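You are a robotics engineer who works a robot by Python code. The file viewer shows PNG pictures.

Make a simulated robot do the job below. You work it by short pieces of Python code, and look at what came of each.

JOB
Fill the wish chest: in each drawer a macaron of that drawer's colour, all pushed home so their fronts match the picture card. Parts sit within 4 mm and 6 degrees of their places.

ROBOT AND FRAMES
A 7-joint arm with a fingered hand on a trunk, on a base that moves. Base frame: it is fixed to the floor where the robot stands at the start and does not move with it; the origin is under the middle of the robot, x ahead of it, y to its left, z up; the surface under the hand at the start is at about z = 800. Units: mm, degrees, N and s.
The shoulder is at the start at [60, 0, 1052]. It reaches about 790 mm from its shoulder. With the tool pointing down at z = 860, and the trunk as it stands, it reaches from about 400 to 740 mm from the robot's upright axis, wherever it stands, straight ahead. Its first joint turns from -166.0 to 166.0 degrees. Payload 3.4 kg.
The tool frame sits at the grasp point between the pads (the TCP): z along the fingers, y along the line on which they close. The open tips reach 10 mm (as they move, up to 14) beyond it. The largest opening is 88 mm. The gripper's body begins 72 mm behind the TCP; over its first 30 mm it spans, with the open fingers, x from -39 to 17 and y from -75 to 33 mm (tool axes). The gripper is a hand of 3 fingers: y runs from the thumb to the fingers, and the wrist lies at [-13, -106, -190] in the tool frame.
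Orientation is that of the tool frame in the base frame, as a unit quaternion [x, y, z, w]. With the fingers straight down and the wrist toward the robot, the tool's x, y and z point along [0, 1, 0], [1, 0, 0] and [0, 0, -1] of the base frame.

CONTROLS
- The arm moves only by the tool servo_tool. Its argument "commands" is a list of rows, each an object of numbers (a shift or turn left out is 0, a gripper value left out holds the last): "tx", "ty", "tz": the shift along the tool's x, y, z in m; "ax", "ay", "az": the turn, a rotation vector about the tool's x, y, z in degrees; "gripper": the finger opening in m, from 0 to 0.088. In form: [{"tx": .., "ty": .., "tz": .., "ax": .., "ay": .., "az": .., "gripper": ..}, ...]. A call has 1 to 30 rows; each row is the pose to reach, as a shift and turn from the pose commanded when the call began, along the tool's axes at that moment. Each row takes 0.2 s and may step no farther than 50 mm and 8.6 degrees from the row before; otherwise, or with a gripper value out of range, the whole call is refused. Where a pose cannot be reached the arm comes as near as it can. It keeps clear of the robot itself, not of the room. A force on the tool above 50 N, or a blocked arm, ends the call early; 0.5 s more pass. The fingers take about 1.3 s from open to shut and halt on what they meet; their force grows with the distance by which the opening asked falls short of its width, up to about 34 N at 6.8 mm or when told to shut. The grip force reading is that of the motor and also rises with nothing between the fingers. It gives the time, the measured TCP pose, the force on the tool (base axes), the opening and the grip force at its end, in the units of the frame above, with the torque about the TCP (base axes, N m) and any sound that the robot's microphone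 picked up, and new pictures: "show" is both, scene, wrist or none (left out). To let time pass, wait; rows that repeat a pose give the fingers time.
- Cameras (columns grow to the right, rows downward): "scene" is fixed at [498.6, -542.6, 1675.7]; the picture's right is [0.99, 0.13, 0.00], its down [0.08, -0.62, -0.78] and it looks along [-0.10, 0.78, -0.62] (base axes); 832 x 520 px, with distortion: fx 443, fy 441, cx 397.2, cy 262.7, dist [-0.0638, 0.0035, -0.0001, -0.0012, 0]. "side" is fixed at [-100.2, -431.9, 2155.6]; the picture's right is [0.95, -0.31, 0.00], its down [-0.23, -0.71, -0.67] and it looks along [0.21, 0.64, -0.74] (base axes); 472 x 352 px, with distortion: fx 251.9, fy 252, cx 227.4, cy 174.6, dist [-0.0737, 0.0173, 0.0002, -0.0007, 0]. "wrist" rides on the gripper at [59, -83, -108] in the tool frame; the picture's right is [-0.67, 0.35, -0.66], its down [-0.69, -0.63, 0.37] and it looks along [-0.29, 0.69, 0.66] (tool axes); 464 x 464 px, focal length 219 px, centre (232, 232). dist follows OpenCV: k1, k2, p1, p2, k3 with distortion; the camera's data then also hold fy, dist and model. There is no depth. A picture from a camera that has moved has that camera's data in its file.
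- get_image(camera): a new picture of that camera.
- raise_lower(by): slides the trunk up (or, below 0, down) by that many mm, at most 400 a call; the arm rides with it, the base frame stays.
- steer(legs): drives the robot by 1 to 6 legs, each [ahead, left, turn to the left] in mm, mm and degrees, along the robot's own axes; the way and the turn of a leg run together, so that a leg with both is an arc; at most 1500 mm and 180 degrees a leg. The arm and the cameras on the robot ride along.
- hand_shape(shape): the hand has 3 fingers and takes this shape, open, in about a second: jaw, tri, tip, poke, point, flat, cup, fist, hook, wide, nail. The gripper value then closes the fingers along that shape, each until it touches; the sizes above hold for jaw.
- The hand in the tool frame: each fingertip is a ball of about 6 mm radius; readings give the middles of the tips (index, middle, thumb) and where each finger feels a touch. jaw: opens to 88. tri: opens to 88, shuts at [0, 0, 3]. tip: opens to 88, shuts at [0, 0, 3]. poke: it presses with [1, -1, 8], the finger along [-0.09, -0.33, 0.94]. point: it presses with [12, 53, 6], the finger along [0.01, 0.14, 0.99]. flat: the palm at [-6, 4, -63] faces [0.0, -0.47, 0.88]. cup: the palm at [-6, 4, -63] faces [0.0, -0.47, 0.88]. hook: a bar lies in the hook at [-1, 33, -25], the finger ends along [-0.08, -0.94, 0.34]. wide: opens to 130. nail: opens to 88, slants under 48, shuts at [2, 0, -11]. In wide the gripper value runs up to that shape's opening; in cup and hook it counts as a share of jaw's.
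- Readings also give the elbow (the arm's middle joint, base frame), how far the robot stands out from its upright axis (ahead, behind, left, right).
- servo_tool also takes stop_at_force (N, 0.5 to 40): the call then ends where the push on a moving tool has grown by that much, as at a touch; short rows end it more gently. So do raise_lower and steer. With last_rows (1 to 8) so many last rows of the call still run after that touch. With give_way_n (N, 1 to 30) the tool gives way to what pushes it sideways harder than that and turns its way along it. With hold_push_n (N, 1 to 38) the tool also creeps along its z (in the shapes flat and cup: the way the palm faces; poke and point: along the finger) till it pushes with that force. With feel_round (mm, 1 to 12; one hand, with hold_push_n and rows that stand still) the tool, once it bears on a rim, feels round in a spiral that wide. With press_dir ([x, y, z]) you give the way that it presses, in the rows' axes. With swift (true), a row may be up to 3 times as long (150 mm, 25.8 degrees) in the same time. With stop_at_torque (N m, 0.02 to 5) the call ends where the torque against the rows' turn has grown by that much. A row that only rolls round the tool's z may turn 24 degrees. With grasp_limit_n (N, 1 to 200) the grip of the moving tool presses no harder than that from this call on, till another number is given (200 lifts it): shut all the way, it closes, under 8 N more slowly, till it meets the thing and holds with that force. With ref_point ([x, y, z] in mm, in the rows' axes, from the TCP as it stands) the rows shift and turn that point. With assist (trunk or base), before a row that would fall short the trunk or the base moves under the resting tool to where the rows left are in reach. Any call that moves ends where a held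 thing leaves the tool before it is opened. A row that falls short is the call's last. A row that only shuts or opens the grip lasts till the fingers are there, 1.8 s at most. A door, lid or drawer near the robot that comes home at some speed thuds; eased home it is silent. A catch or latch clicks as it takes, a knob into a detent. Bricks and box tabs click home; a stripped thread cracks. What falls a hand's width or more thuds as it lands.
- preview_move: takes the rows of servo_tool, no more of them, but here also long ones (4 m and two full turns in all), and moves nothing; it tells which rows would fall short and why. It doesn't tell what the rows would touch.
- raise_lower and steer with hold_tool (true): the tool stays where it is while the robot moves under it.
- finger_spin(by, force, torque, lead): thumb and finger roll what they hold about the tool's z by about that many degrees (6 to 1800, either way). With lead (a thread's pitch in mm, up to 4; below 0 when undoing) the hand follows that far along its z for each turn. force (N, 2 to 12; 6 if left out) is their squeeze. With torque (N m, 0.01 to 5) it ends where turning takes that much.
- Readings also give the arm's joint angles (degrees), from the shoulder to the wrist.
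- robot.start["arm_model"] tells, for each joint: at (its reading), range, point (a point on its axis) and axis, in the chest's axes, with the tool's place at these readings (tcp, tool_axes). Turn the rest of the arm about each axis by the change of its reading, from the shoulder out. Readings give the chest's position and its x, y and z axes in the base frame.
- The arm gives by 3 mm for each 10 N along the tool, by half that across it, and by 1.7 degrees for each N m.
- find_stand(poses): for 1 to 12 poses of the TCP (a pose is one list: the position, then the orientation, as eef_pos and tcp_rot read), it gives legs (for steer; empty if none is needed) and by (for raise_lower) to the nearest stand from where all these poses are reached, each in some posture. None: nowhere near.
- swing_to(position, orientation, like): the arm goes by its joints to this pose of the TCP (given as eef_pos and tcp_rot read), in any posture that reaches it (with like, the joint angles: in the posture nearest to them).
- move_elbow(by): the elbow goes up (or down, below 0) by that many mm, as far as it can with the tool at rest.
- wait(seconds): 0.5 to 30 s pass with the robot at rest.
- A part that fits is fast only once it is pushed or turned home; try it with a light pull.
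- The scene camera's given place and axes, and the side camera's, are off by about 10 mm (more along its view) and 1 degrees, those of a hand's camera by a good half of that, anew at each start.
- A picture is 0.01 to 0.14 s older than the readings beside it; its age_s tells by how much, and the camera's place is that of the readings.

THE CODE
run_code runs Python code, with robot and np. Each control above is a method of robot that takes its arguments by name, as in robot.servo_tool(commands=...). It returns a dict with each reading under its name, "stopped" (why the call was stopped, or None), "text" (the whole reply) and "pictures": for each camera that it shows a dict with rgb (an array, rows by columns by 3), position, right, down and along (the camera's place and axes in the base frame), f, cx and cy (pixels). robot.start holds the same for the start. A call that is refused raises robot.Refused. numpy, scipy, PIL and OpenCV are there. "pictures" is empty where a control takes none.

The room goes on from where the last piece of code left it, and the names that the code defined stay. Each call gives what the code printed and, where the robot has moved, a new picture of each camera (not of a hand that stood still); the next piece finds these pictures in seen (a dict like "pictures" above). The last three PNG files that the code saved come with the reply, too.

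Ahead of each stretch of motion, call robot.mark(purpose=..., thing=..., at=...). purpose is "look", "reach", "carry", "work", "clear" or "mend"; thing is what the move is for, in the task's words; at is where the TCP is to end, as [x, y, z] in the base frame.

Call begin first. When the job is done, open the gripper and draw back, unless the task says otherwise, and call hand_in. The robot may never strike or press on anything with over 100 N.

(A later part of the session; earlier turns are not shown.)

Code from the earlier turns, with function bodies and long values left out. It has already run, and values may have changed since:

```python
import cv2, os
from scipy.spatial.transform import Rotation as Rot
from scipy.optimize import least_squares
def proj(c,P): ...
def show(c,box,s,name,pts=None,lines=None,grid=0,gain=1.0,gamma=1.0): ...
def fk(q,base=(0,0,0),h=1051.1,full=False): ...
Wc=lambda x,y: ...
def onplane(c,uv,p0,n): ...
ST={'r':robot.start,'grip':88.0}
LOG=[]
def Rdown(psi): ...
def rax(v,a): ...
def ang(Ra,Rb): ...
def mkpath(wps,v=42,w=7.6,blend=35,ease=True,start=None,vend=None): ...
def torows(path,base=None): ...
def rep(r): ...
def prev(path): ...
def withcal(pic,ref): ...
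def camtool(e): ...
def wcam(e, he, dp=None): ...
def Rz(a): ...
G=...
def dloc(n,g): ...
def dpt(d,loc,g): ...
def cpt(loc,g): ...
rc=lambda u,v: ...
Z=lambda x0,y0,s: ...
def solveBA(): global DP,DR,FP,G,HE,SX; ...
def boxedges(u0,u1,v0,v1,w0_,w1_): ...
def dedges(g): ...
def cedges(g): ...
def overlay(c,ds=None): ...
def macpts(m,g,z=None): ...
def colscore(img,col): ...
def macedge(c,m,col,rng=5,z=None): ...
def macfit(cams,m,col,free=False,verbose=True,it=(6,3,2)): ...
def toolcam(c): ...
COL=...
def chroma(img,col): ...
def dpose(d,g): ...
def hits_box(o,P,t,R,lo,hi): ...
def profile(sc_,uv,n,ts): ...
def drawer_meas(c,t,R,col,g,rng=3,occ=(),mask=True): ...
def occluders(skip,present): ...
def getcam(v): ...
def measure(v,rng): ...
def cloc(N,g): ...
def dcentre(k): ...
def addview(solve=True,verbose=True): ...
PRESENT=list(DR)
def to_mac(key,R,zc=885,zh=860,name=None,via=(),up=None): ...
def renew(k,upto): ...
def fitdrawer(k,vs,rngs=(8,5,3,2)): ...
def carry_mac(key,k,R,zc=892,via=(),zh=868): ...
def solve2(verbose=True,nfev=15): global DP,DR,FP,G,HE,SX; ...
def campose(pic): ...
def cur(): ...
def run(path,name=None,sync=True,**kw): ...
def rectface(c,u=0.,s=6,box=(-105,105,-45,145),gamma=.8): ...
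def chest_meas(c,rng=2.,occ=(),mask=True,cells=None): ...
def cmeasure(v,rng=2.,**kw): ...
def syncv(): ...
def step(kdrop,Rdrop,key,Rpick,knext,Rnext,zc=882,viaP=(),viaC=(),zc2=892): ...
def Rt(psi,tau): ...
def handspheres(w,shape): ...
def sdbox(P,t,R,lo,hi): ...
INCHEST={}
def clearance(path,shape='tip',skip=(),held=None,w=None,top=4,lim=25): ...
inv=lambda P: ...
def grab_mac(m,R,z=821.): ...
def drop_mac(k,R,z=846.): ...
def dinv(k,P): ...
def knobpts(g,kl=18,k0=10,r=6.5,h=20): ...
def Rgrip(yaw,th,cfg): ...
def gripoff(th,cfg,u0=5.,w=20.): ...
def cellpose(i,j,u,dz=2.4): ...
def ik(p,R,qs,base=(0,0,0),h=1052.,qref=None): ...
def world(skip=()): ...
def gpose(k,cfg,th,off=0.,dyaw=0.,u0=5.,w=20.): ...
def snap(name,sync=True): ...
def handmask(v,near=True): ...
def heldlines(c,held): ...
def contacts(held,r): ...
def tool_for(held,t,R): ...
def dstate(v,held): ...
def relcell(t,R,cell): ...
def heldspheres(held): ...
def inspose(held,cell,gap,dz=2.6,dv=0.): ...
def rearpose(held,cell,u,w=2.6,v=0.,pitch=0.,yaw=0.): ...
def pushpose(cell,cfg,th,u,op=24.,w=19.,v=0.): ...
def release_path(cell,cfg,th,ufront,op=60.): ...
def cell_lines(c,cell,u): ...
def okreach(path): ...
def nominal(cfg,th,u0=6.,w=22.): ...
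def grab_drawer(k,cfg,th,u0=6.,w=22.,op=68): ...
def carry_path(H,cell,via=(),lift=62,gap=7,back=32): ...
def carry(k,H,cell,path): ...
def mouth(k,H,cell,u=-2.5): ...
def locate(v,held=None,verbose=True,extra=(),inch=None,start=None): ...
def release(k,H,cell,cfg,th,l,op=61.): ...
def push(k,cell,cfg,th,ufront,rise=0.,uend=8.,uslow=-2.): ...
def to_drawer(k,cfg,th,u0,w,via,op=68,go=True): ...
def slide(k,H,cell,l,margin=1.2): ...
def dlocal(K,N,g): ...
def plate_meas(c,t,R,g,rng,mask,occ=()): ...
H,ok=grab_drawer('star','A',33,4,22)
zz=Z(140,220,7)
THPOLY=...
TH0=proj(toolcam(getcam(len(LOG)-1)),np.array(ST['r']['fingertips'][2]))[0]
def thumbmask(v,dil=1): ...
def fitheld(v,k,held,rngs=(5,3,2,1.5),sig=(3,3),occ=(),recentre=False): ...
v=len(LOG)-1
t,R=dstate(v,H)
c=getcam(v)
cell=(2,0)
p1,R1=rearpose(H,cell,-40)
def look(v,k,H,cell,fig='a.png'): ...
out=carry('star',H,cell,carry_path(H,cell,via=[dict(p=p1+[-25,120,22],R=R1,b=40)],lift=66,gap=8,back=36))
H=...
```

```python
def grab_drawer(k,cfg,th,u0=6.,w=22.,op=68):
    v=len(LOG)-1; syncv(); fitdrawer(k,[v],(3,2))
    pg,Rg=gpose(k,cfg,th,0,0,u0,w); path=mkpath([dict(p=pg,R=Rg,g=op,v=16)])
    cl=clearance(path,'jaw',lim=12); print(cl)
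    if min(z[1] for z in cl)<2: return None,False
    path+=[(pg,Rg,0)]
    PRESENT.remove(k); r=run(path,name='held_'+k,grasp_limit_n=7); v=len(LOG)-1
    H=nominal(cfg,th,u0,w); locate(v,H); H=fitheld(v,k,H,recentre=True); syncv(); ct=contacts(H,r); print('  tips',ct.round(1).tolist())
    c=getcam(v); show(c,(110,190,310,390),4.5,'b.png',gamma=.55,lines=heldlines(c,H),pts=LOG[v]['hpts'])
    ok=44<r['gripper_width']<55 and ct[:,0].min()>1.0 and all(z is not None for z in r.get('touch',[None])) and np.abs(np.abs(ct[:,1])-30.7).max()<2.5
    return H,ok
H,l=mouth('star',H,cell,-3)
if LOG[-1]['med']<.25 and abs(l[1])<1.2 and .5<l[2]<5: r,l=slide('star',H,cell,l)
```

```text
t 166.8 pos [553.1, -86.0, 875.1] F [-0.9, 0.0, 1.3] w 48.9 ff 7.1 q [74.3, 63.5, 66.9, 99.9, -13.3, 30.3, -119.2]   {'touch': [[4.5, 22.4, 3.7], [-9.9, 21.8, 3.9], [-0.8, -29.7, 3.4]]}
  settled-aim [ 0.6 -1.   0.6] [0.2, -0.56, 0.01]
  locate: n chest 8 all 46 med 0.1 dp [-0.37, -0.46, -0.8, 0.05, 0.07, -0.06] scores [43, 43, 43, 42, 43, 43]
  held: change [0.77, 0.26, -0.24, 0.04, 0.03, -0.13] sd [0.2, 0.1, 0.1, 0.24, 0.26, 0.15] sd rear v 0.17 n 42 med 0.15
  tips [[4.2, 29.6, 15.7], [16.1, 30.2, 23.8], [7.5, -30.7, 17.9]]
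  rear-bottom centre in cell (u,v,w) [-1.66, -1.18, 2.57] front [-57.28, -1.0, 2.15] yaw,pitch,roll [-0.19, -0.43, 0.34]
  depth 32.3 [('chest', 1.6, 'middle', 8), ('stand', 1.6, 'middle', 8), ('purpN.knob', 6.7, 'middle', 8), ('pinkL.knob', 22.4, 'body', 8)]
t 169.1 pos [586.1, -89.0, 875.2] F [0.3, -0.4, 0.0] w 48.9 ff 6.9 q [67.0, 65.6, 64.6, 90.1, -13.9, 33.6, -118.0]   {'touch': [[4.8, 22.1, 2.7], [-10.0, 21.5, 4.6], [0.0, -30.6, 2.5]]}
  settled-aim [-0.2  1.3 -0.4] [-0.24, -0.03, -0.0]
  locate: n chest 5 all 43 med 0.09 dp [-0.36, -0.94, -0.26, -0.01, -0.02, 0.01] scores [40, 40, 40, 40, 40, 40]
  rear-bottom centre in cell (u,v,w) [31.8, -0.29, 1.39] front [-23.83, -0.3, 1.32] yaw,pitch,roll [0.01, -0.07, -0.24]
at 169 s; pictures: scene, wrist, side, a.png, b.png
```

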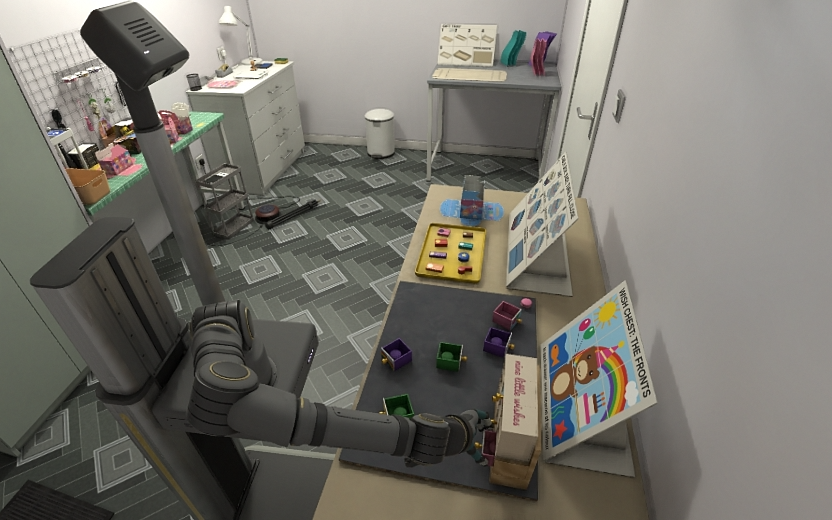

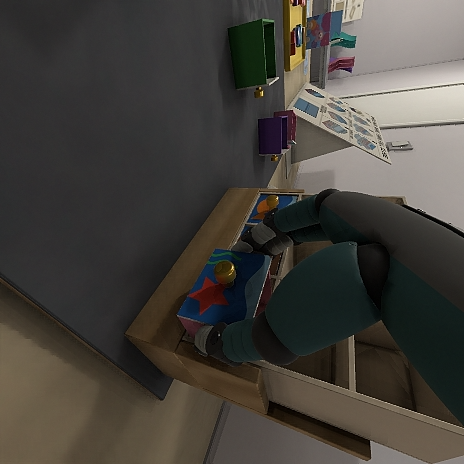

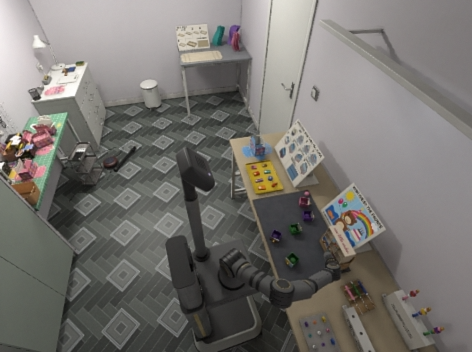

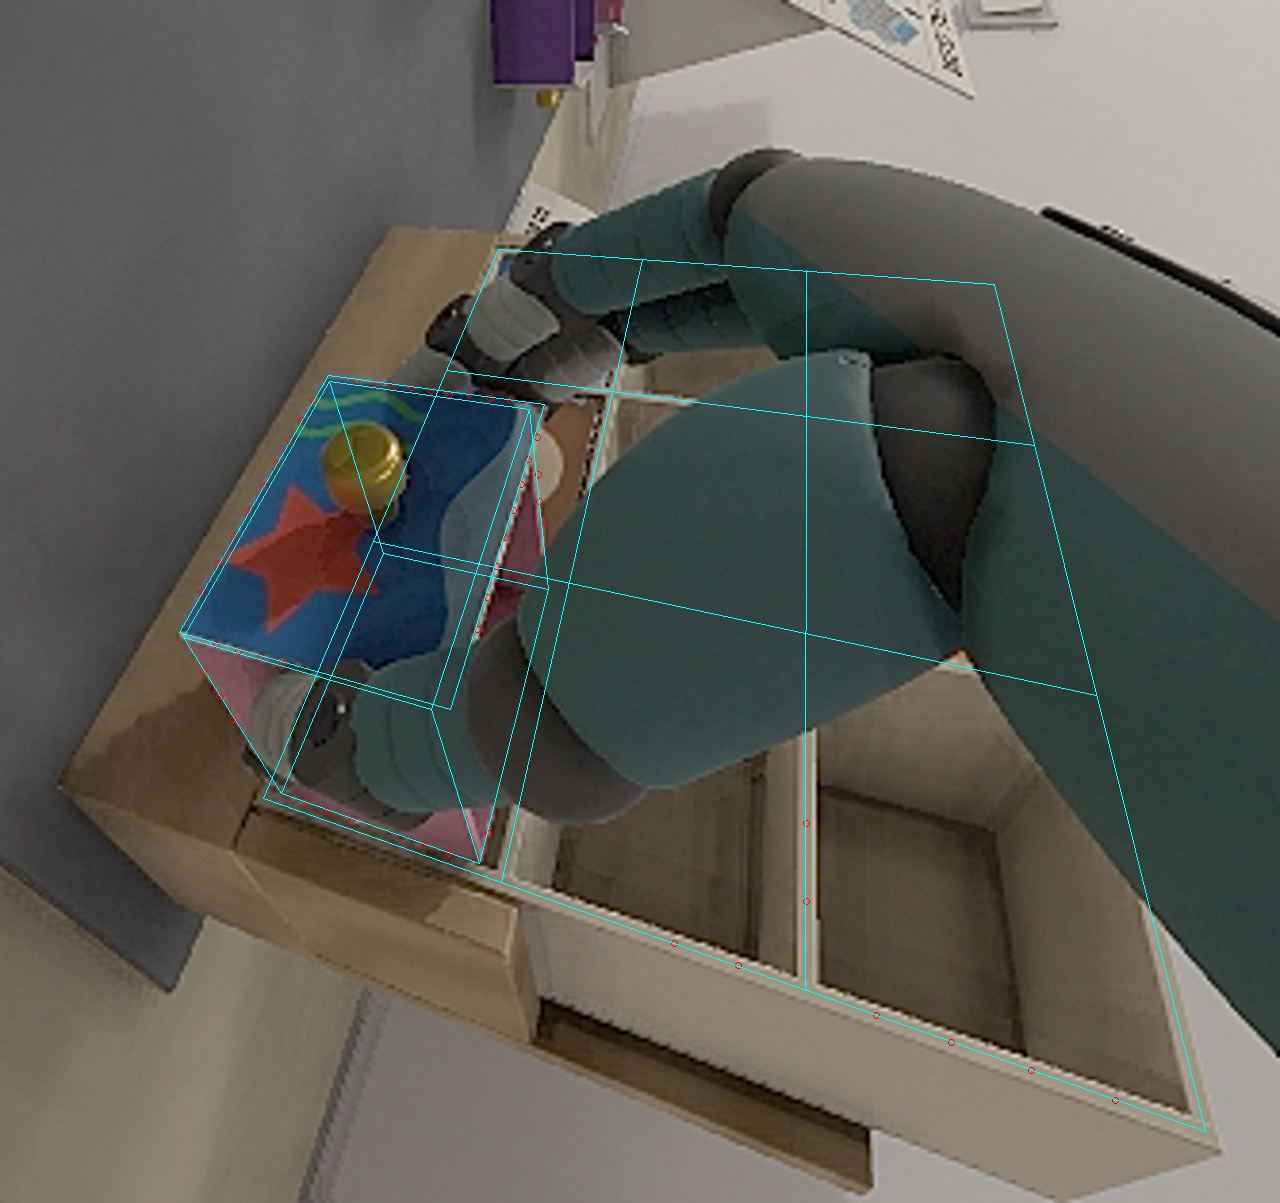

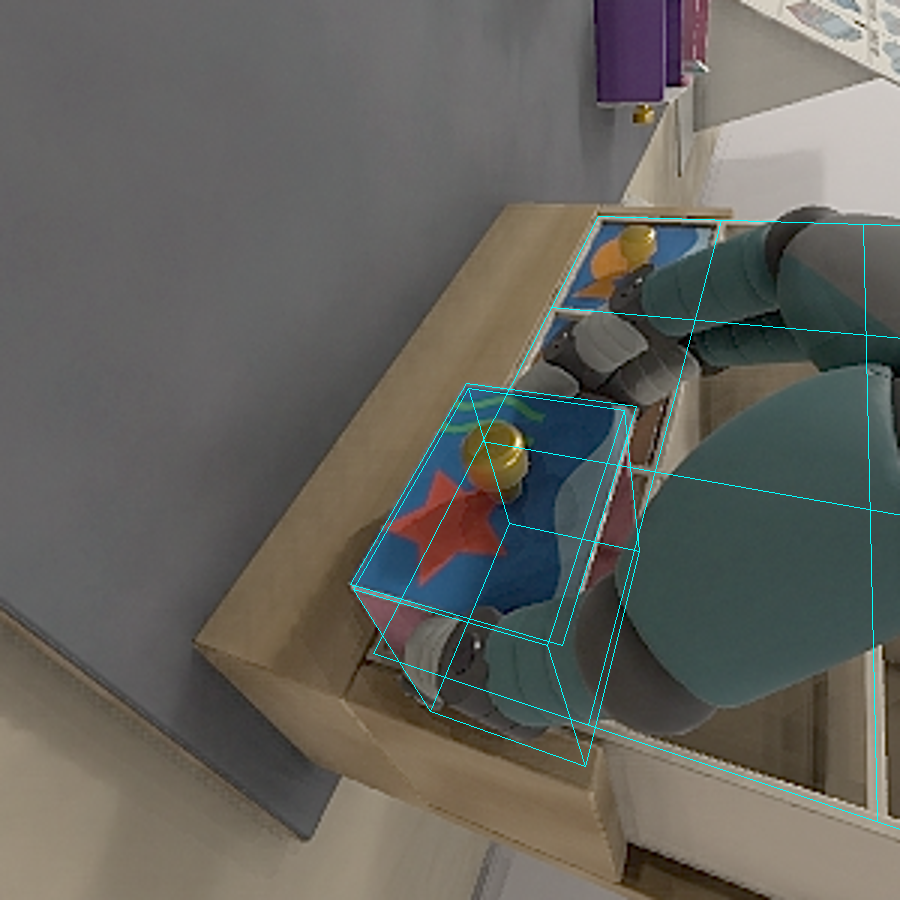

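```python
def pushpose(cell,cfg,th,u,op=24.,w=19.,v=0.):
    h=op/2+6; lead=np.array([5,h,3.]) if cfg=='B' else np.array([-9,h,3.]); thumb=np.array([.8 if cfg=='B' else -.8,-h,4.])
    R0=Rgrip(0,th,cfg); a,b=R0@lead,R0@thumb; yaw=np.degrees(np.arctan((a[0]-b[0])/(a[1]-b[1])))
    R=Rz(G['cpsi']+yaw)@R0; mid=R@(lead+thumb)/2
    return cellpose(*cell,u-6,w)+Rz(G['cpsi'])[:,1]*v-mid,R
def pushclear(cell,cfg,th):
    pe,Re=pushpose(cell,cfg,th,2,w=21); Sp,nm=handspheres(24,'jaw'); P=pe+Sp[:,:3]@Re.T; o={}
    for kk,b in world().items():
        d=sdbox(P,*b)-Sp[:,3]
        for n in set(nm):
            m=round(float(min(d[a] for a in range(len(nm)) if nm[a]==n)),0)
            if m<15: o[kk+':'+n]=m
    print(cell,cfg,th,o)
for th in (33,40,45): pushclear(cell,'A',th)
r=release('star',H,cell,'A',42,l); os.replace('a.png','c.png')
if abs(r['gripper_width']-24)<3 and np.linalg.norm(r['ft_force'])<2.5: print('ready')
```

```text
(2, 0) A 33 {'chest:thumb': -1.0, 'chest:middle': -2.0, 'chest:index': 10.0, 'stand:thumb': -1.0, 'stand:middle': -2.0, 'stand:index': 10.0}
(2, 0) A 40 {'chest:thumb': -0.0, 'chest:middle': -2.0, 'chest:index': 9.0, 'stand:thumb': -0.0, 'stand:middle': -2.0, 'stand:index': 9.0}
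(2, 0) A 45 {'chest:thumb': -0.0, 'chest:middle': -2.0, 'chest:index': 8.0, 'stand:thumb': -0.0, 'stand:middle': -2.0, 'stand:index': 8.0}
  shift -4.1 [('chest', 2.1, 'middle', 1), ('stand', 2.1, 'middle', 1), ('purpN.knob', 5.0, 'middle', 0)]
t 172.4 pos [560.1, -91.8, 871.9] F [-0.4, 0.0, -0.3] w 23.7 ff 0.0 q [75.4, 71.7, 69.8, 94.6, -15.9, 37.2, -131.5]   {}
  settled-aim [0.9 0.3 2.6] [-0.03, 0.14, 0.03]
  locate: n chest 11 all 52 med 0.08 dp [-0.96, 0.25, -1.1, -0.01, 0.0, -0.03] scores [49, 49, 48, 48, 49, 49]
ready
at 172 s; pictures: scene, wrist, side, c.png
```

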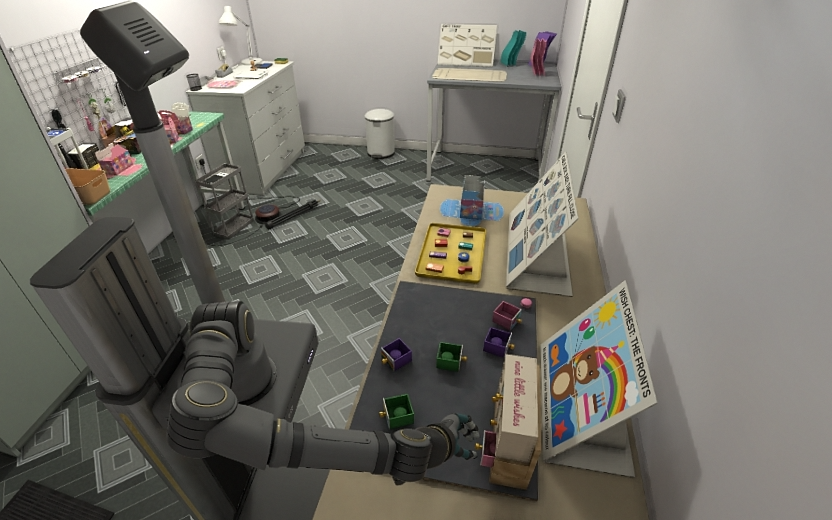

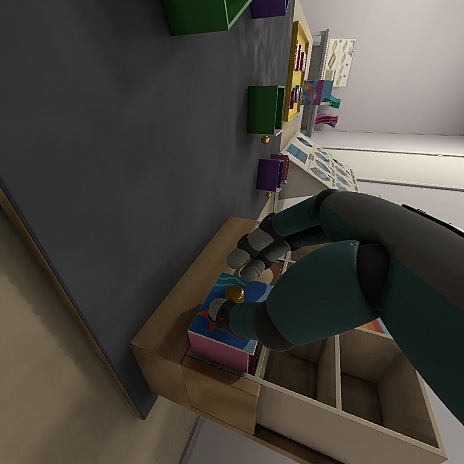

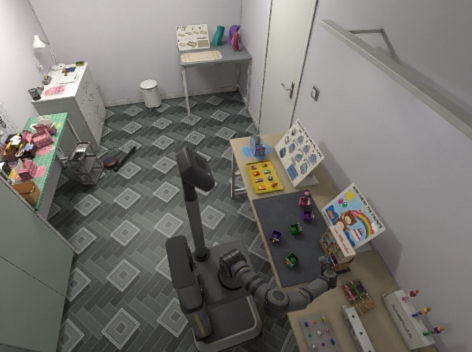

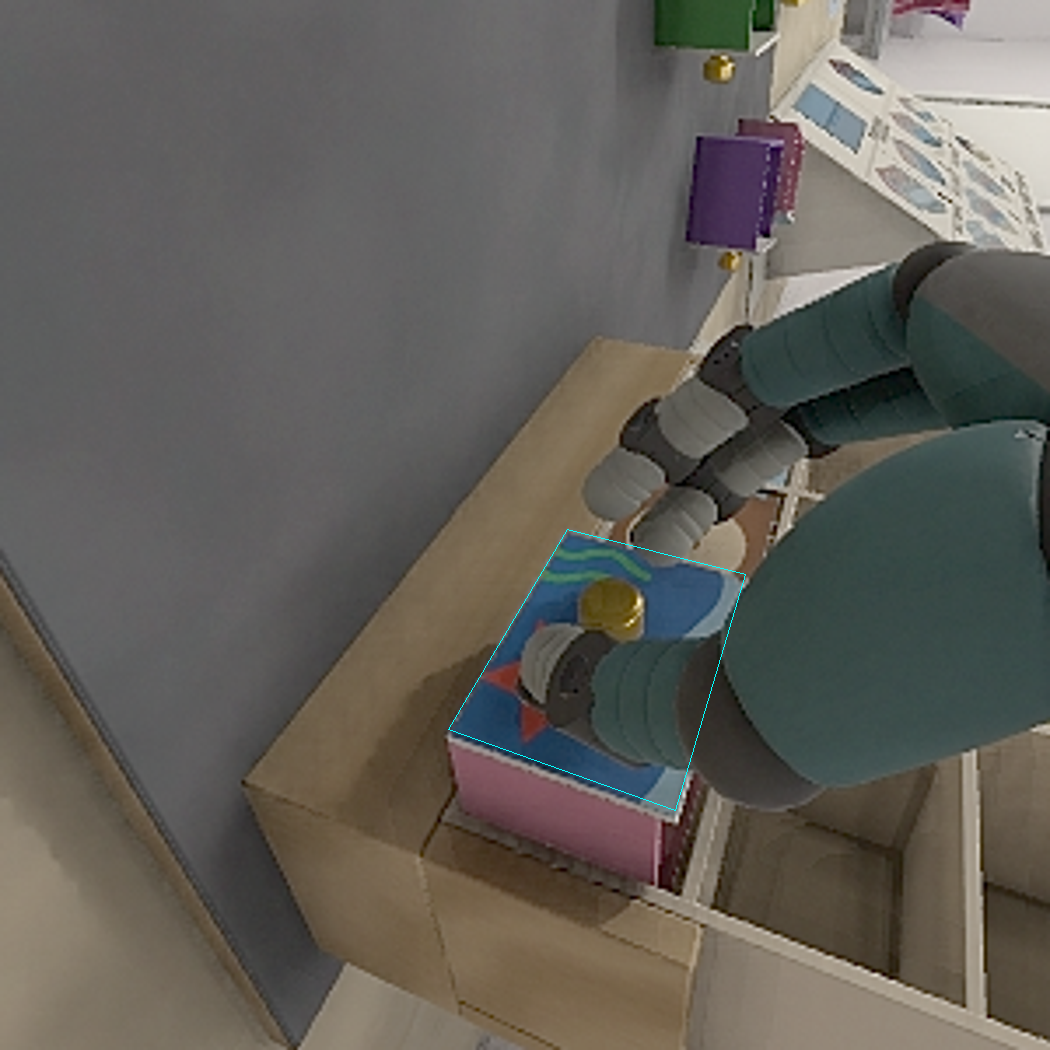

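```python
r,tp_=push('star',cell,'A',42,l[0]-G['D'],rise=0); os.replace('a.png','c.png'); print(r['elbow'])
if r['stopped'] and tp_[:,0].max()>-7:
    p,R=cur(); to_drawer('greenN','A',33,4,22,[dict(p=np.array([470,-65,912.]),g=45,b=40)])
```

```text
t 175.1 pos [591.7, -94.9, 871.4] F [-1.7, -0.5, 0.0] w 23.8 ff 0.1 q [68.8, 74.1, 68.9, 84.8, -16.0, 40.5, -131.4] STOP stopped in row 11: the force on the tool changed by as much as was asked; the commanded pose now lies on the row's line, as far along as the tool got {'touch': [None, [-13.2, 16.1, 10.0], None]}
  settled-aim [-7.9  0.5 -0.1] [0.04, 0.14, 0.18]
  locate: n chest 6 all 30 med 0.08 dp [0.8, -0.14, -0.71, -0.06, -0.03, -0.04] scores [27, 27, 27, 27, 27, 27]
  tips in cell [[-16.1, 17.3, 13.4], [-5.1, 18.0, 23.0], [-5.6, -19.1, 16.5]]
[180.7, -221.9, 1111.3]
10 [('greenN', 12.0, 'middle', 7)] [('greenN', 7.7, 'thumb', 0), ('mat', 10.8, 'index', 0)]
t 177.7 pos [368.8, -14.5, 857.8] F [-0.3, 0.0, -0.3] w 69.2 ff 0.1 q [99.2, 62.2, 75.7, 132.0, -19.1, 41.5, -134.2]   {}
  settled-aim [ 1.1  1.4 -0.5] [0.27, 0.04, 0.19]
  locate: n chest 2 all 8 med 0.06 dp [0.37, -0.26, 0.41, 0.01, -0.01, -0.01] scores [6, 7, 7, 6, 6, 7]
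   greenN [377.  -11.3  20.3] -> [377.5 -11.7  20.7] n 19 med 0.08
at 178 s; pictures: scene, wrist, side, c.png, a.png
```

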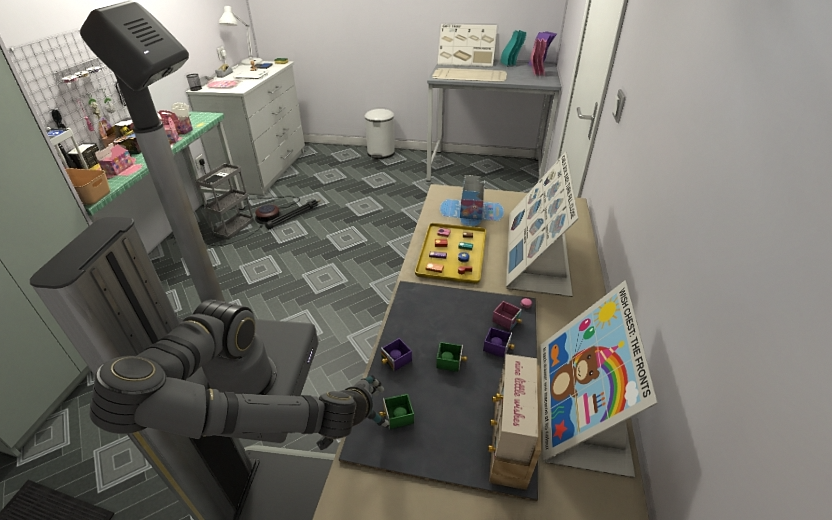

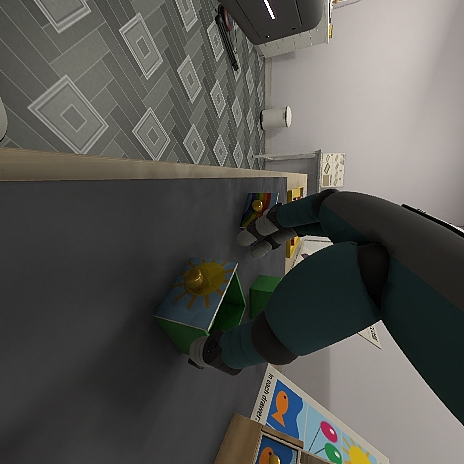

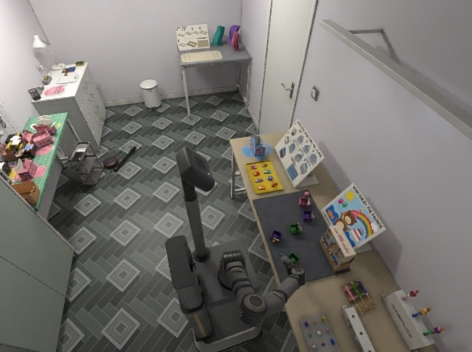

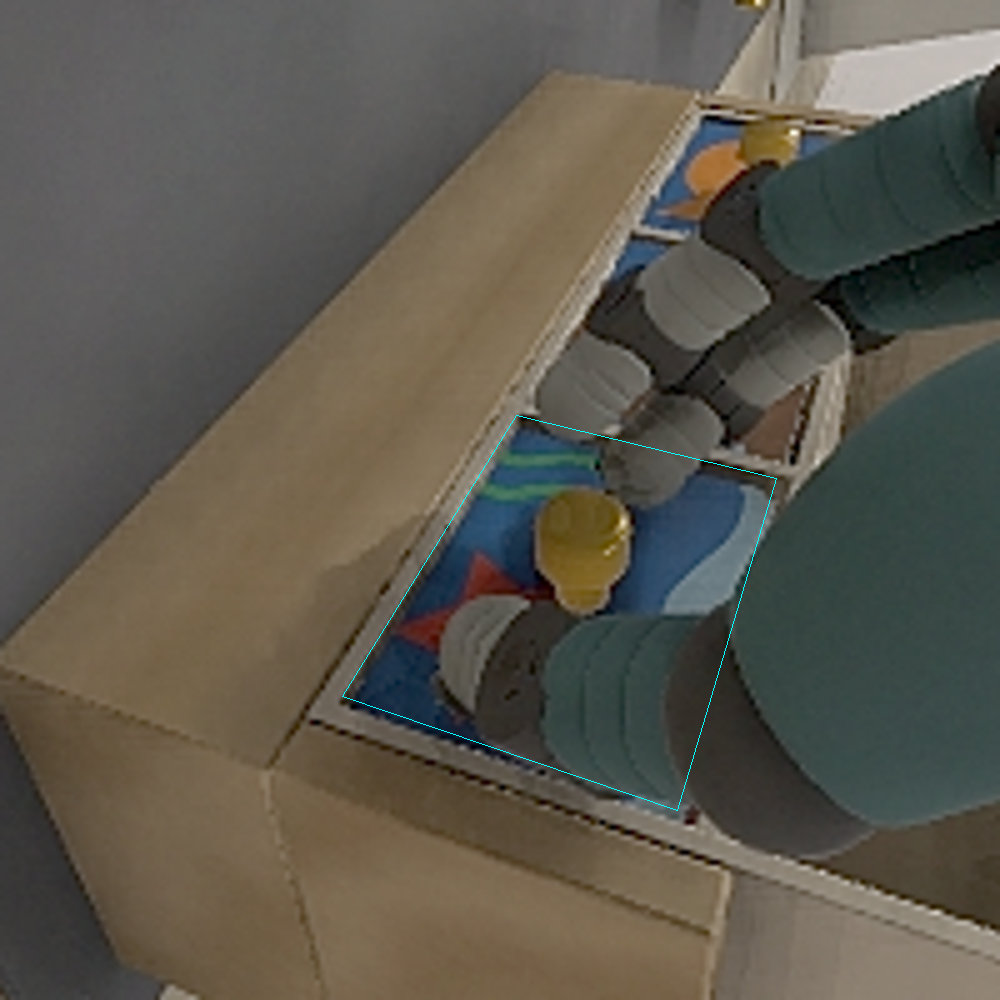

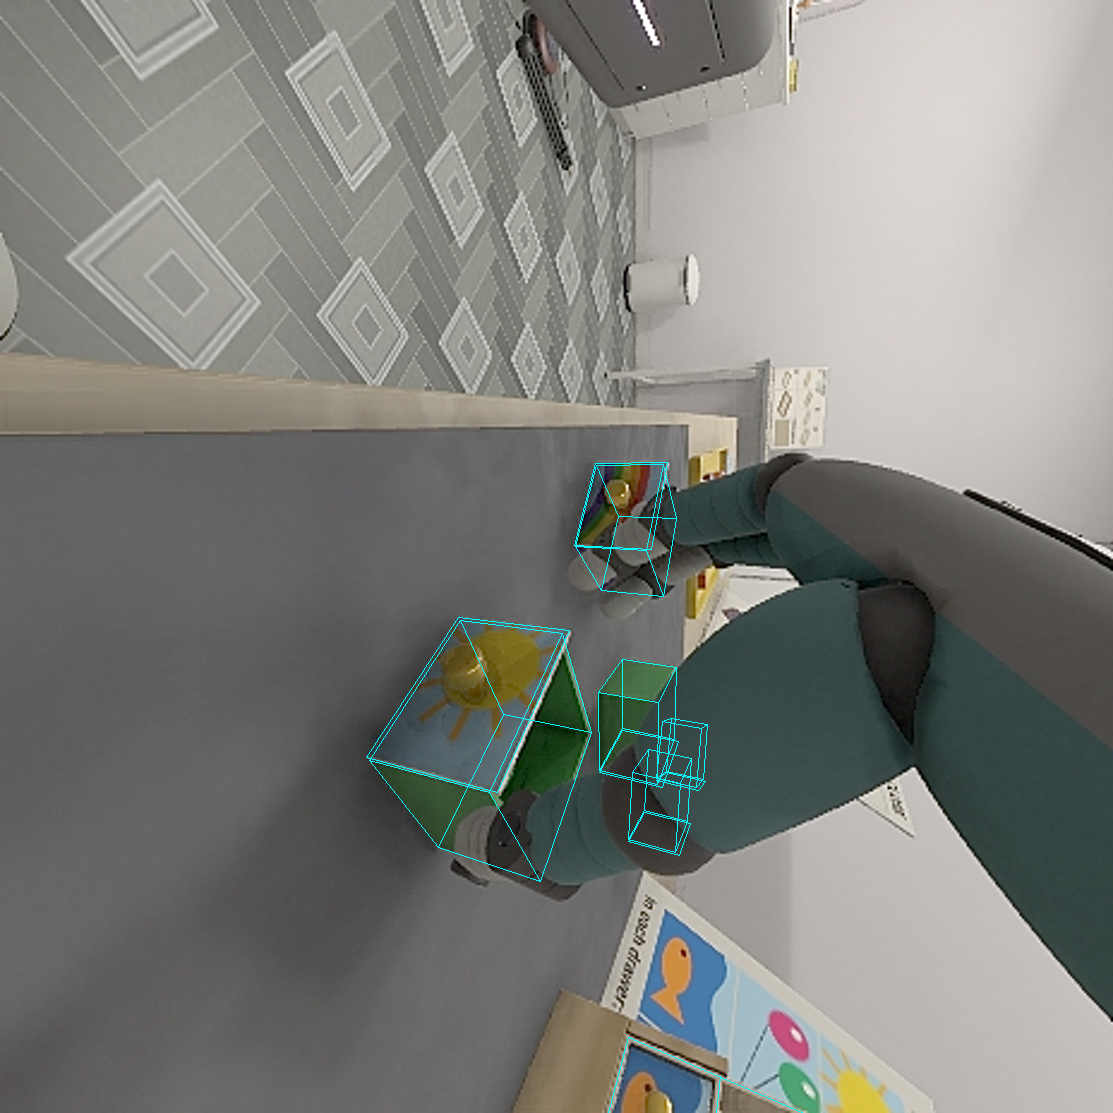

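```python
H,ok=grab_drawer('greenN','A',33,4,22); print(ok)
if ok:
    cell=(0,2); pb,Rb=rearpose(H,cell,33); print('deep',clearance([(pb,Rb,52),(pb-Rz(G['cpsi'])[:,1]*4,Rb,61)],'jaw')); pushclear(cell,'A',36)
    out=carry('greenN',H,cell,carry_path(H,cell,lift=50,gap=7,back=42))
    if out: H,l=out
```

```text
greenN [377.5 -11.7  20.7] -> [377.5 -11.7  20.7] n 19 med 0.08
[('greenN', 7.3, 'thumb', 0), ('mat', 10.8, 'index', 2)]
t 180.2 pos [383.6, -9.3, 832.0] F [-0.9, -0.7, 0.1] w 49.1 ff 6.6 q [92.7, 64.7, 70.1, 128.7, -21.5, 38.0, -134.4]   {'touch': [[4.6, 22.6, 3.8], [-8.3, 23.0, 3.0], [0.9, -29.8, 3.0]]}
  settled-aim [-0.7  0.3  0.6] [-0.25, -0.03, -0.3]
  nothing to locate on
  held: change [0.73, 0.07, -0.17, 0.15, 0.27, 1.51] sd [0.23, 0.13, 0.12, 0.26, 0.26, 0.21] sd rear v 0.24 n 33 med 0.11
  tips [[3.6, 29.9, 17.1], [15.3, 30.3, 24.0], [6.9, -30.8, 20.0]]
True
deep [('chest', 2.1, 'middle', 0), ('pinkL.knob', 5.4, 'thumb', 1)]
(0, 2) A 36 {'chest:thumb': -1.0, 'chest:middle': -2.0, 'chest:index': 9.0, 'pinkL.knob:thumb': 13.0}
10 [('chest', 7.0, 'held', 8)]
t 182.9 pos [558.9, 27.3, 965.6] F [0.3, -0.9, -0.3] w 47.8 ff 7.4 q [65.0, 44.4, 72.3, 104.4, -6.3, 27.9, -100.4]   {'touch': [[5.0, 23.0, 3.2], [-9.6, 23.2, 3.3], [0.3, -28.8, 2.8]]}
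  settled-aim [-0.6 -0.4 -0.8] [0.07, 0.15, 0.05]
  locate: n chest 4 all 53 med 0.08 dp [0.59, 0.07, -0.4, -0.04, -0.01, -0.01] scores [50, 50, 51, 50, 50, 50]
  held: change [-0.14, -0.39, -0.02, 0.69, 2.28, -1.0] sd [0.3, 0.18, 0.13, 0.36, 0.25, 0.35] sd rear v 0.21 n 30 med 0.2
  tips [[3.4, 30.1, 16.5], [14.8, 30.8, 23.8], [7.6, -30.5, 20.3]]
  rear-bottom centre in cell (u,v,w) [-8.01, -1.22, -0.58] front [-63.58, -0.3, 1.77] yaw,pitch,roll [-0.95, 2.42, 0.68]
at 183 s; pictures: scene, wrist, side, b.png, a.png
```

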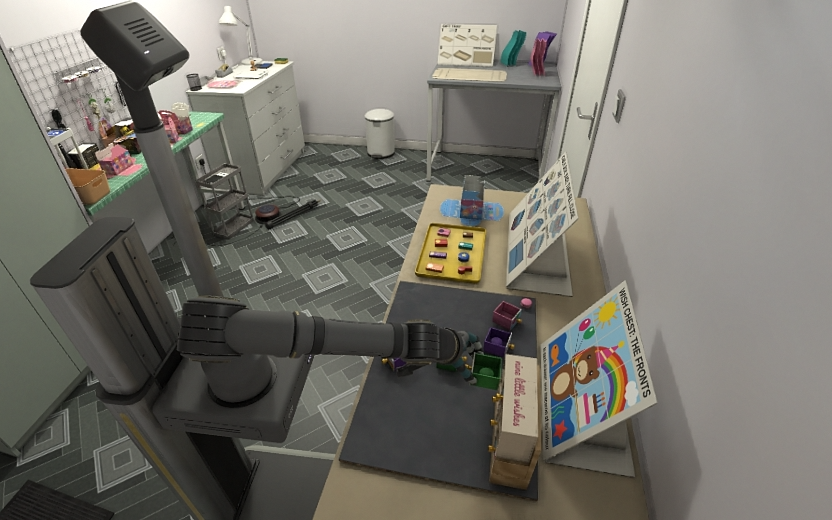

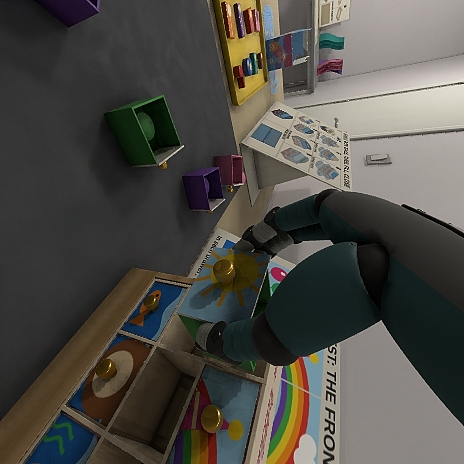

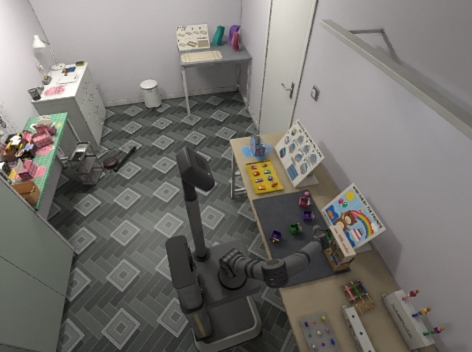

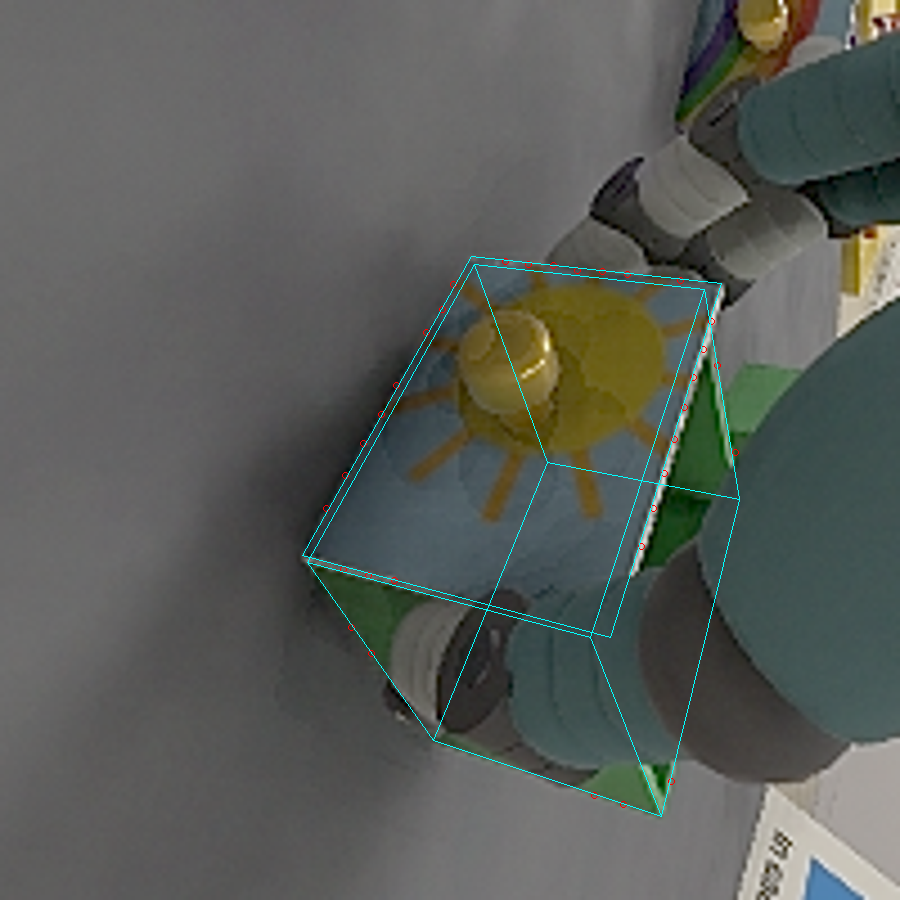

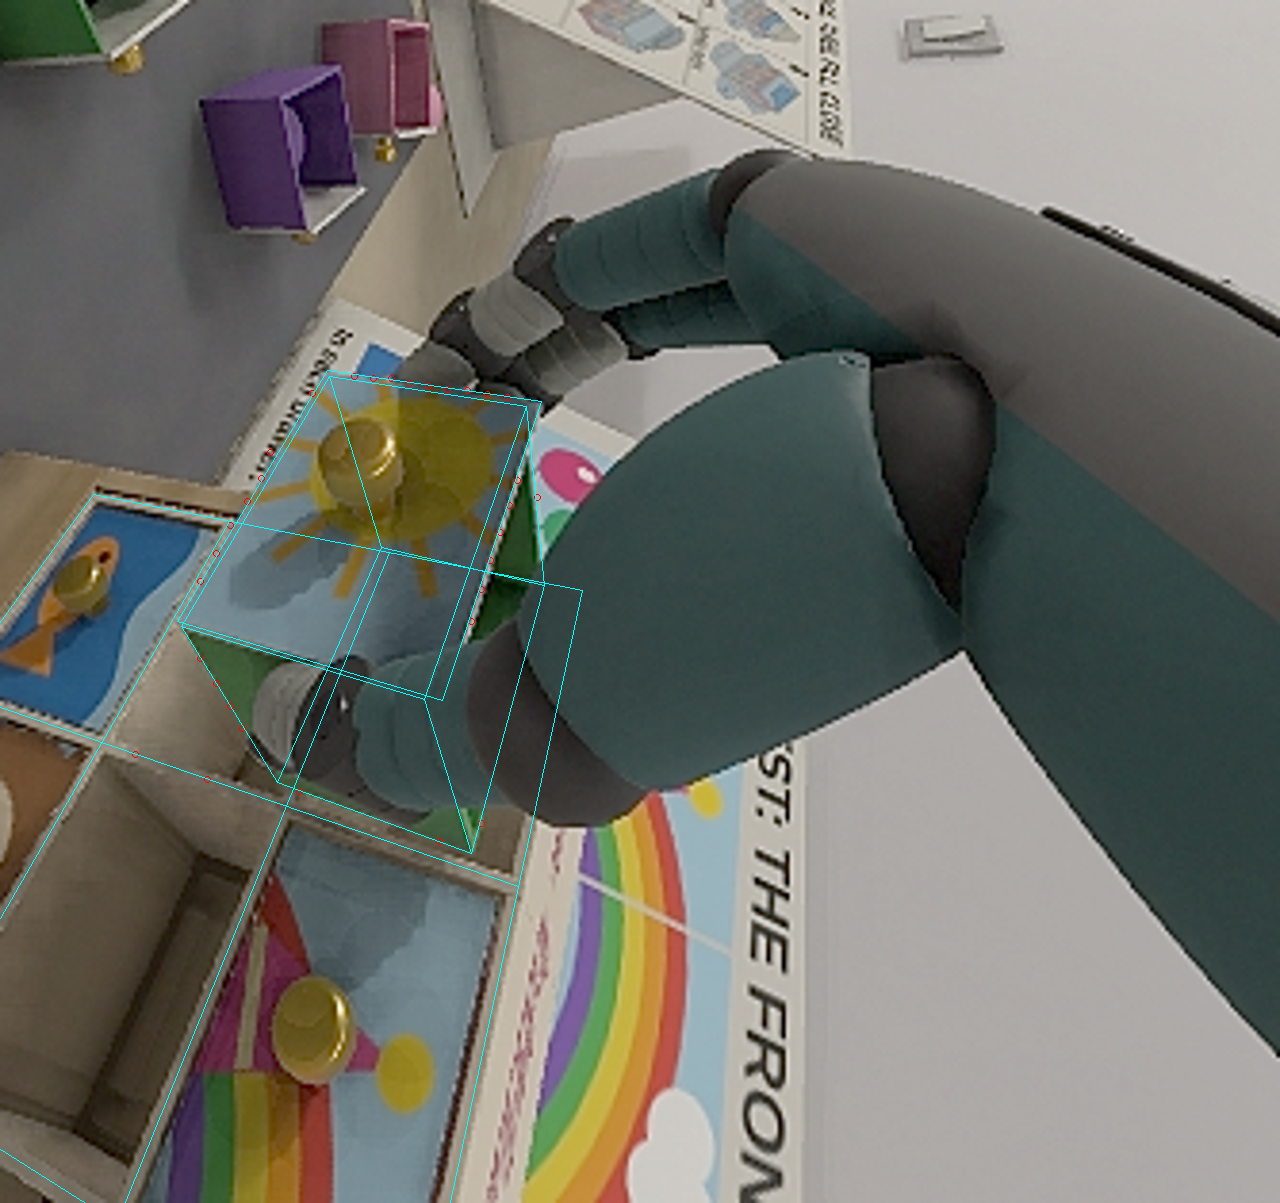

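```python
import types
_loc=locate
def locate(v,held=None,verbose=True,extra=(),inch=None):
    ex=list(extra)+[(cpt((0,(1-i)*G['py'],j*G['pz']+1.3),G),Rz(G['cpsi']),np.array([-15,-8,12.]),np.array([0,8,28.])) for k,(i,j) in INCHEST.items()]
    return _loc(v,held,verbose,ex,inch={})
H,l=look(len(LOG)-1,'greenN',H,cell)
c=getcam(len(LOG)-1); show(c,(20,250,300,464),4.6,'a.png',gamma=.6,lines=heldlines(c,H)+overlay(c,[]),pts=np.r_[LOG[-1]['hpts'],LOG[-1]['cpts']])
```

```text
locate: n chest 24 all 73 med 0.09 dp [0.39, 0.15, -0.25, -0.07, -0.04, -0.05] scores [69, 69, 69, 69, 69, 69]
  held: change [0.02, 0.01, -0.02, -0.06, 0.06, 0.01] sd [0.3, 0.18, 0.12, 0.34, 0.25, 0.34] sd rear v 0.21 n 30 med 0.18
  tips [[3.4, 30.1, 16.6], [14.8, 30.8, 23.9], [7.6, -30.5, 20.3]]
  rear-bottom centre in cell (u,v,w) [-8.22, -1.22, -0.47] front [-63.78, -0.27, 1.91] yaw,pitch,roll [-0.98, 2.45, 0.59]
at 183 s; pictures: a.png
```

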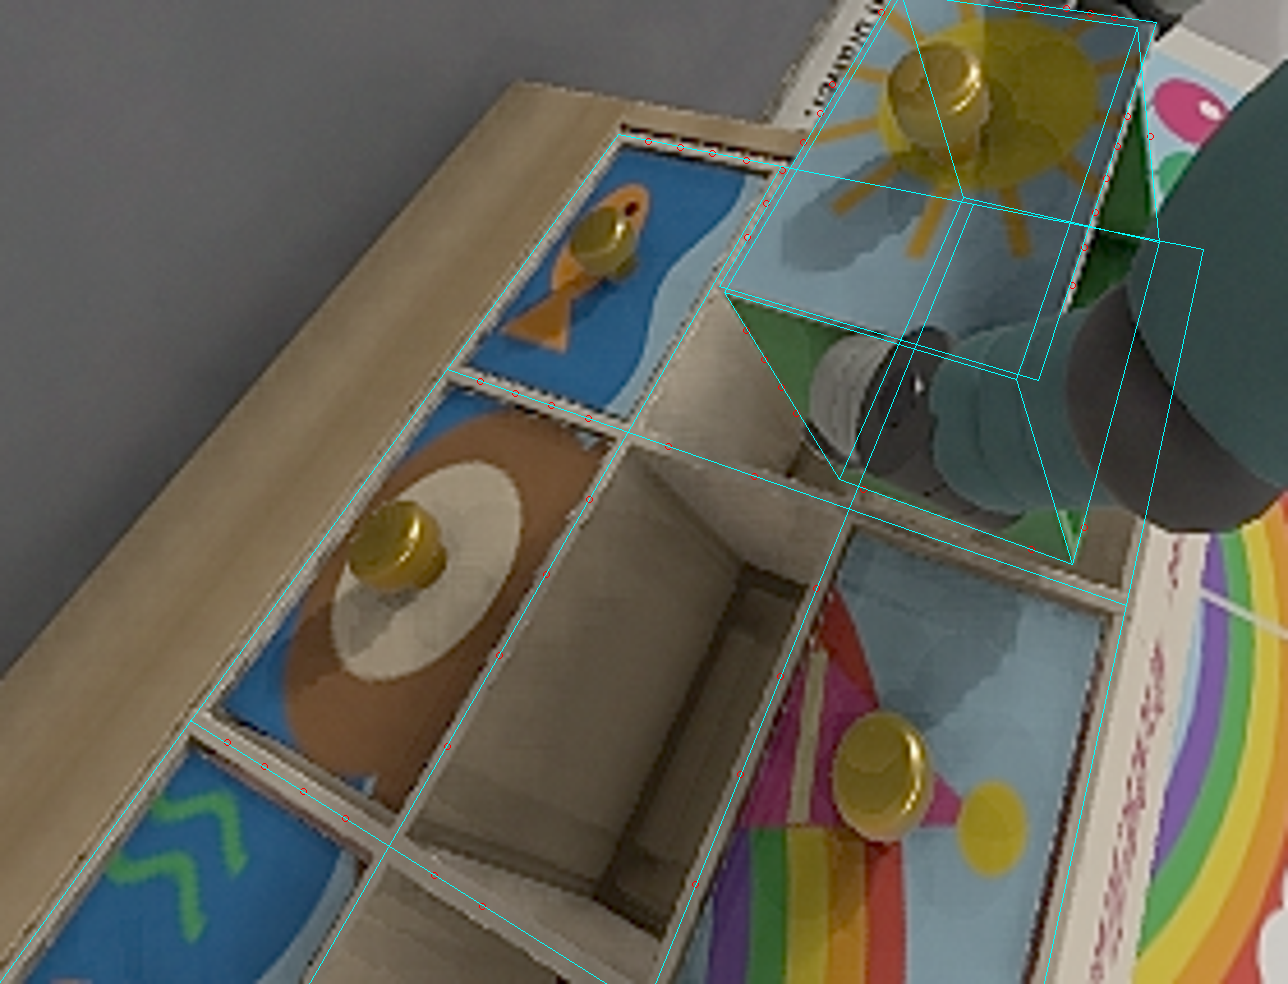

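```python
def finish(k,H,cell,cfg,thp,u=-3):
    H,l=mouth(k,H,cell,u)
    if not(LOG[-1]['med']<.25 and abs(l[1])<1.5 and .3<l[2]<5.2 and l[0]<-.5): print('not centred'); return H,l,False
    r,l=slide(k,H,cell,l)
    if r['stopped'] or l[0]<27: print('slide stopped'); return H,l,False
    r=release(k,H,cell,cfg,thp,l); os.replace('a.png','c.png')
    if not(abs(r['gripper_width']-24)<3 and np.linalg.norm(r['ft_force'])<2.5): print('release odd'); return H,l,False
    r,tp_=push(k,cell,cfg,thp,l[0]-G['D'],rise=0 if l[0]>31.5 else 5)
    return H,l,bool(r['stopped']) and tp_[:,0].max()>-7
H,l,done=finish('greenN',H,cell,'A',36); print(done)
```

```text
t 184.2 pos [561.0, 27.9, 967.0] F [-0.2, -1.0, -0.1] w 47.8 ff 7.1 q [65.6, 45.3, 73.1, 105.0, -7.2, 26.0, -102.4]   {'touch': [[5.8, 22.6, 3.3], [-8.7, 22.2, 2.8], [-0.1, -28.8, 2.8]]}
  settled-aim [-0.6 -0.8  0.1] [0.19, -0.21, -0.04]
  locate: n chest 30 all 75 med 0.09 dp [0.07, 1.08, -0.14, -0.08, 0.01, -0.04] scores [70, 70, 70, 70, 70, 70]
  held: change [0.25, 0.2, -0.31, -0.24, 0.93, 0.2] sd [0.25, 0.23, 0.16, 0.31, 0.4, 0.37] sd rear v 0.28 n 31 med 0.1
  tips [[3.3, 29.9, 16.9], [14.5, 30.6, 24.4], [7.2, -30.7, 20.4]]
  rear-bottom centre in cell (u,v,w) [-3.59, 0.48, 1.74] front [-59.21, 0.36, 2.45] yaw,pitch,roll [0.12, 0.74, -0.1]
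  depth 33.9 [('chest', 1.4, 'middle', 9), ('pinkL.knob', 11.9, 'thumb', 9)]
t 186.3 pos [579.5, 25.0, 967.0] F [-1.4, 0.6, 0.5] w 46.8 ff 6.8 q [62.0, 47.2, 70.8, 100.6, -8.1, 26.9, -102.5] STOP stopped in row 8: the force on the tool changed by as much as was asked; the commanded pose now lies on the row's line, as far along as the tool got {'touch': [[5.3, 23.6, 4.2], [-9.8, 23.2, 3.3], [0.0, -29.5, 2.7]]}
  settled-aim [-19.    3.3   1.5] [0.25, 0.14, 0.11]
  locate: n chest 15 all 62 med 0.14 dp [-0.1, -0.47, -2.79, 0.05, 0.0, -0.14] scores [48, 47, 44, 51, 49, 48]
  rear-bottom centre in cell (u,v,w) [14.55, 0.77, 0.57] front [-41.07, 0.79, 0.74] yaw,pitch,roll [-0.02, 0.17, 0.29]
slide stopped
False
at 186 s; pictures: scene, wrist, side, a.png, b.png
```

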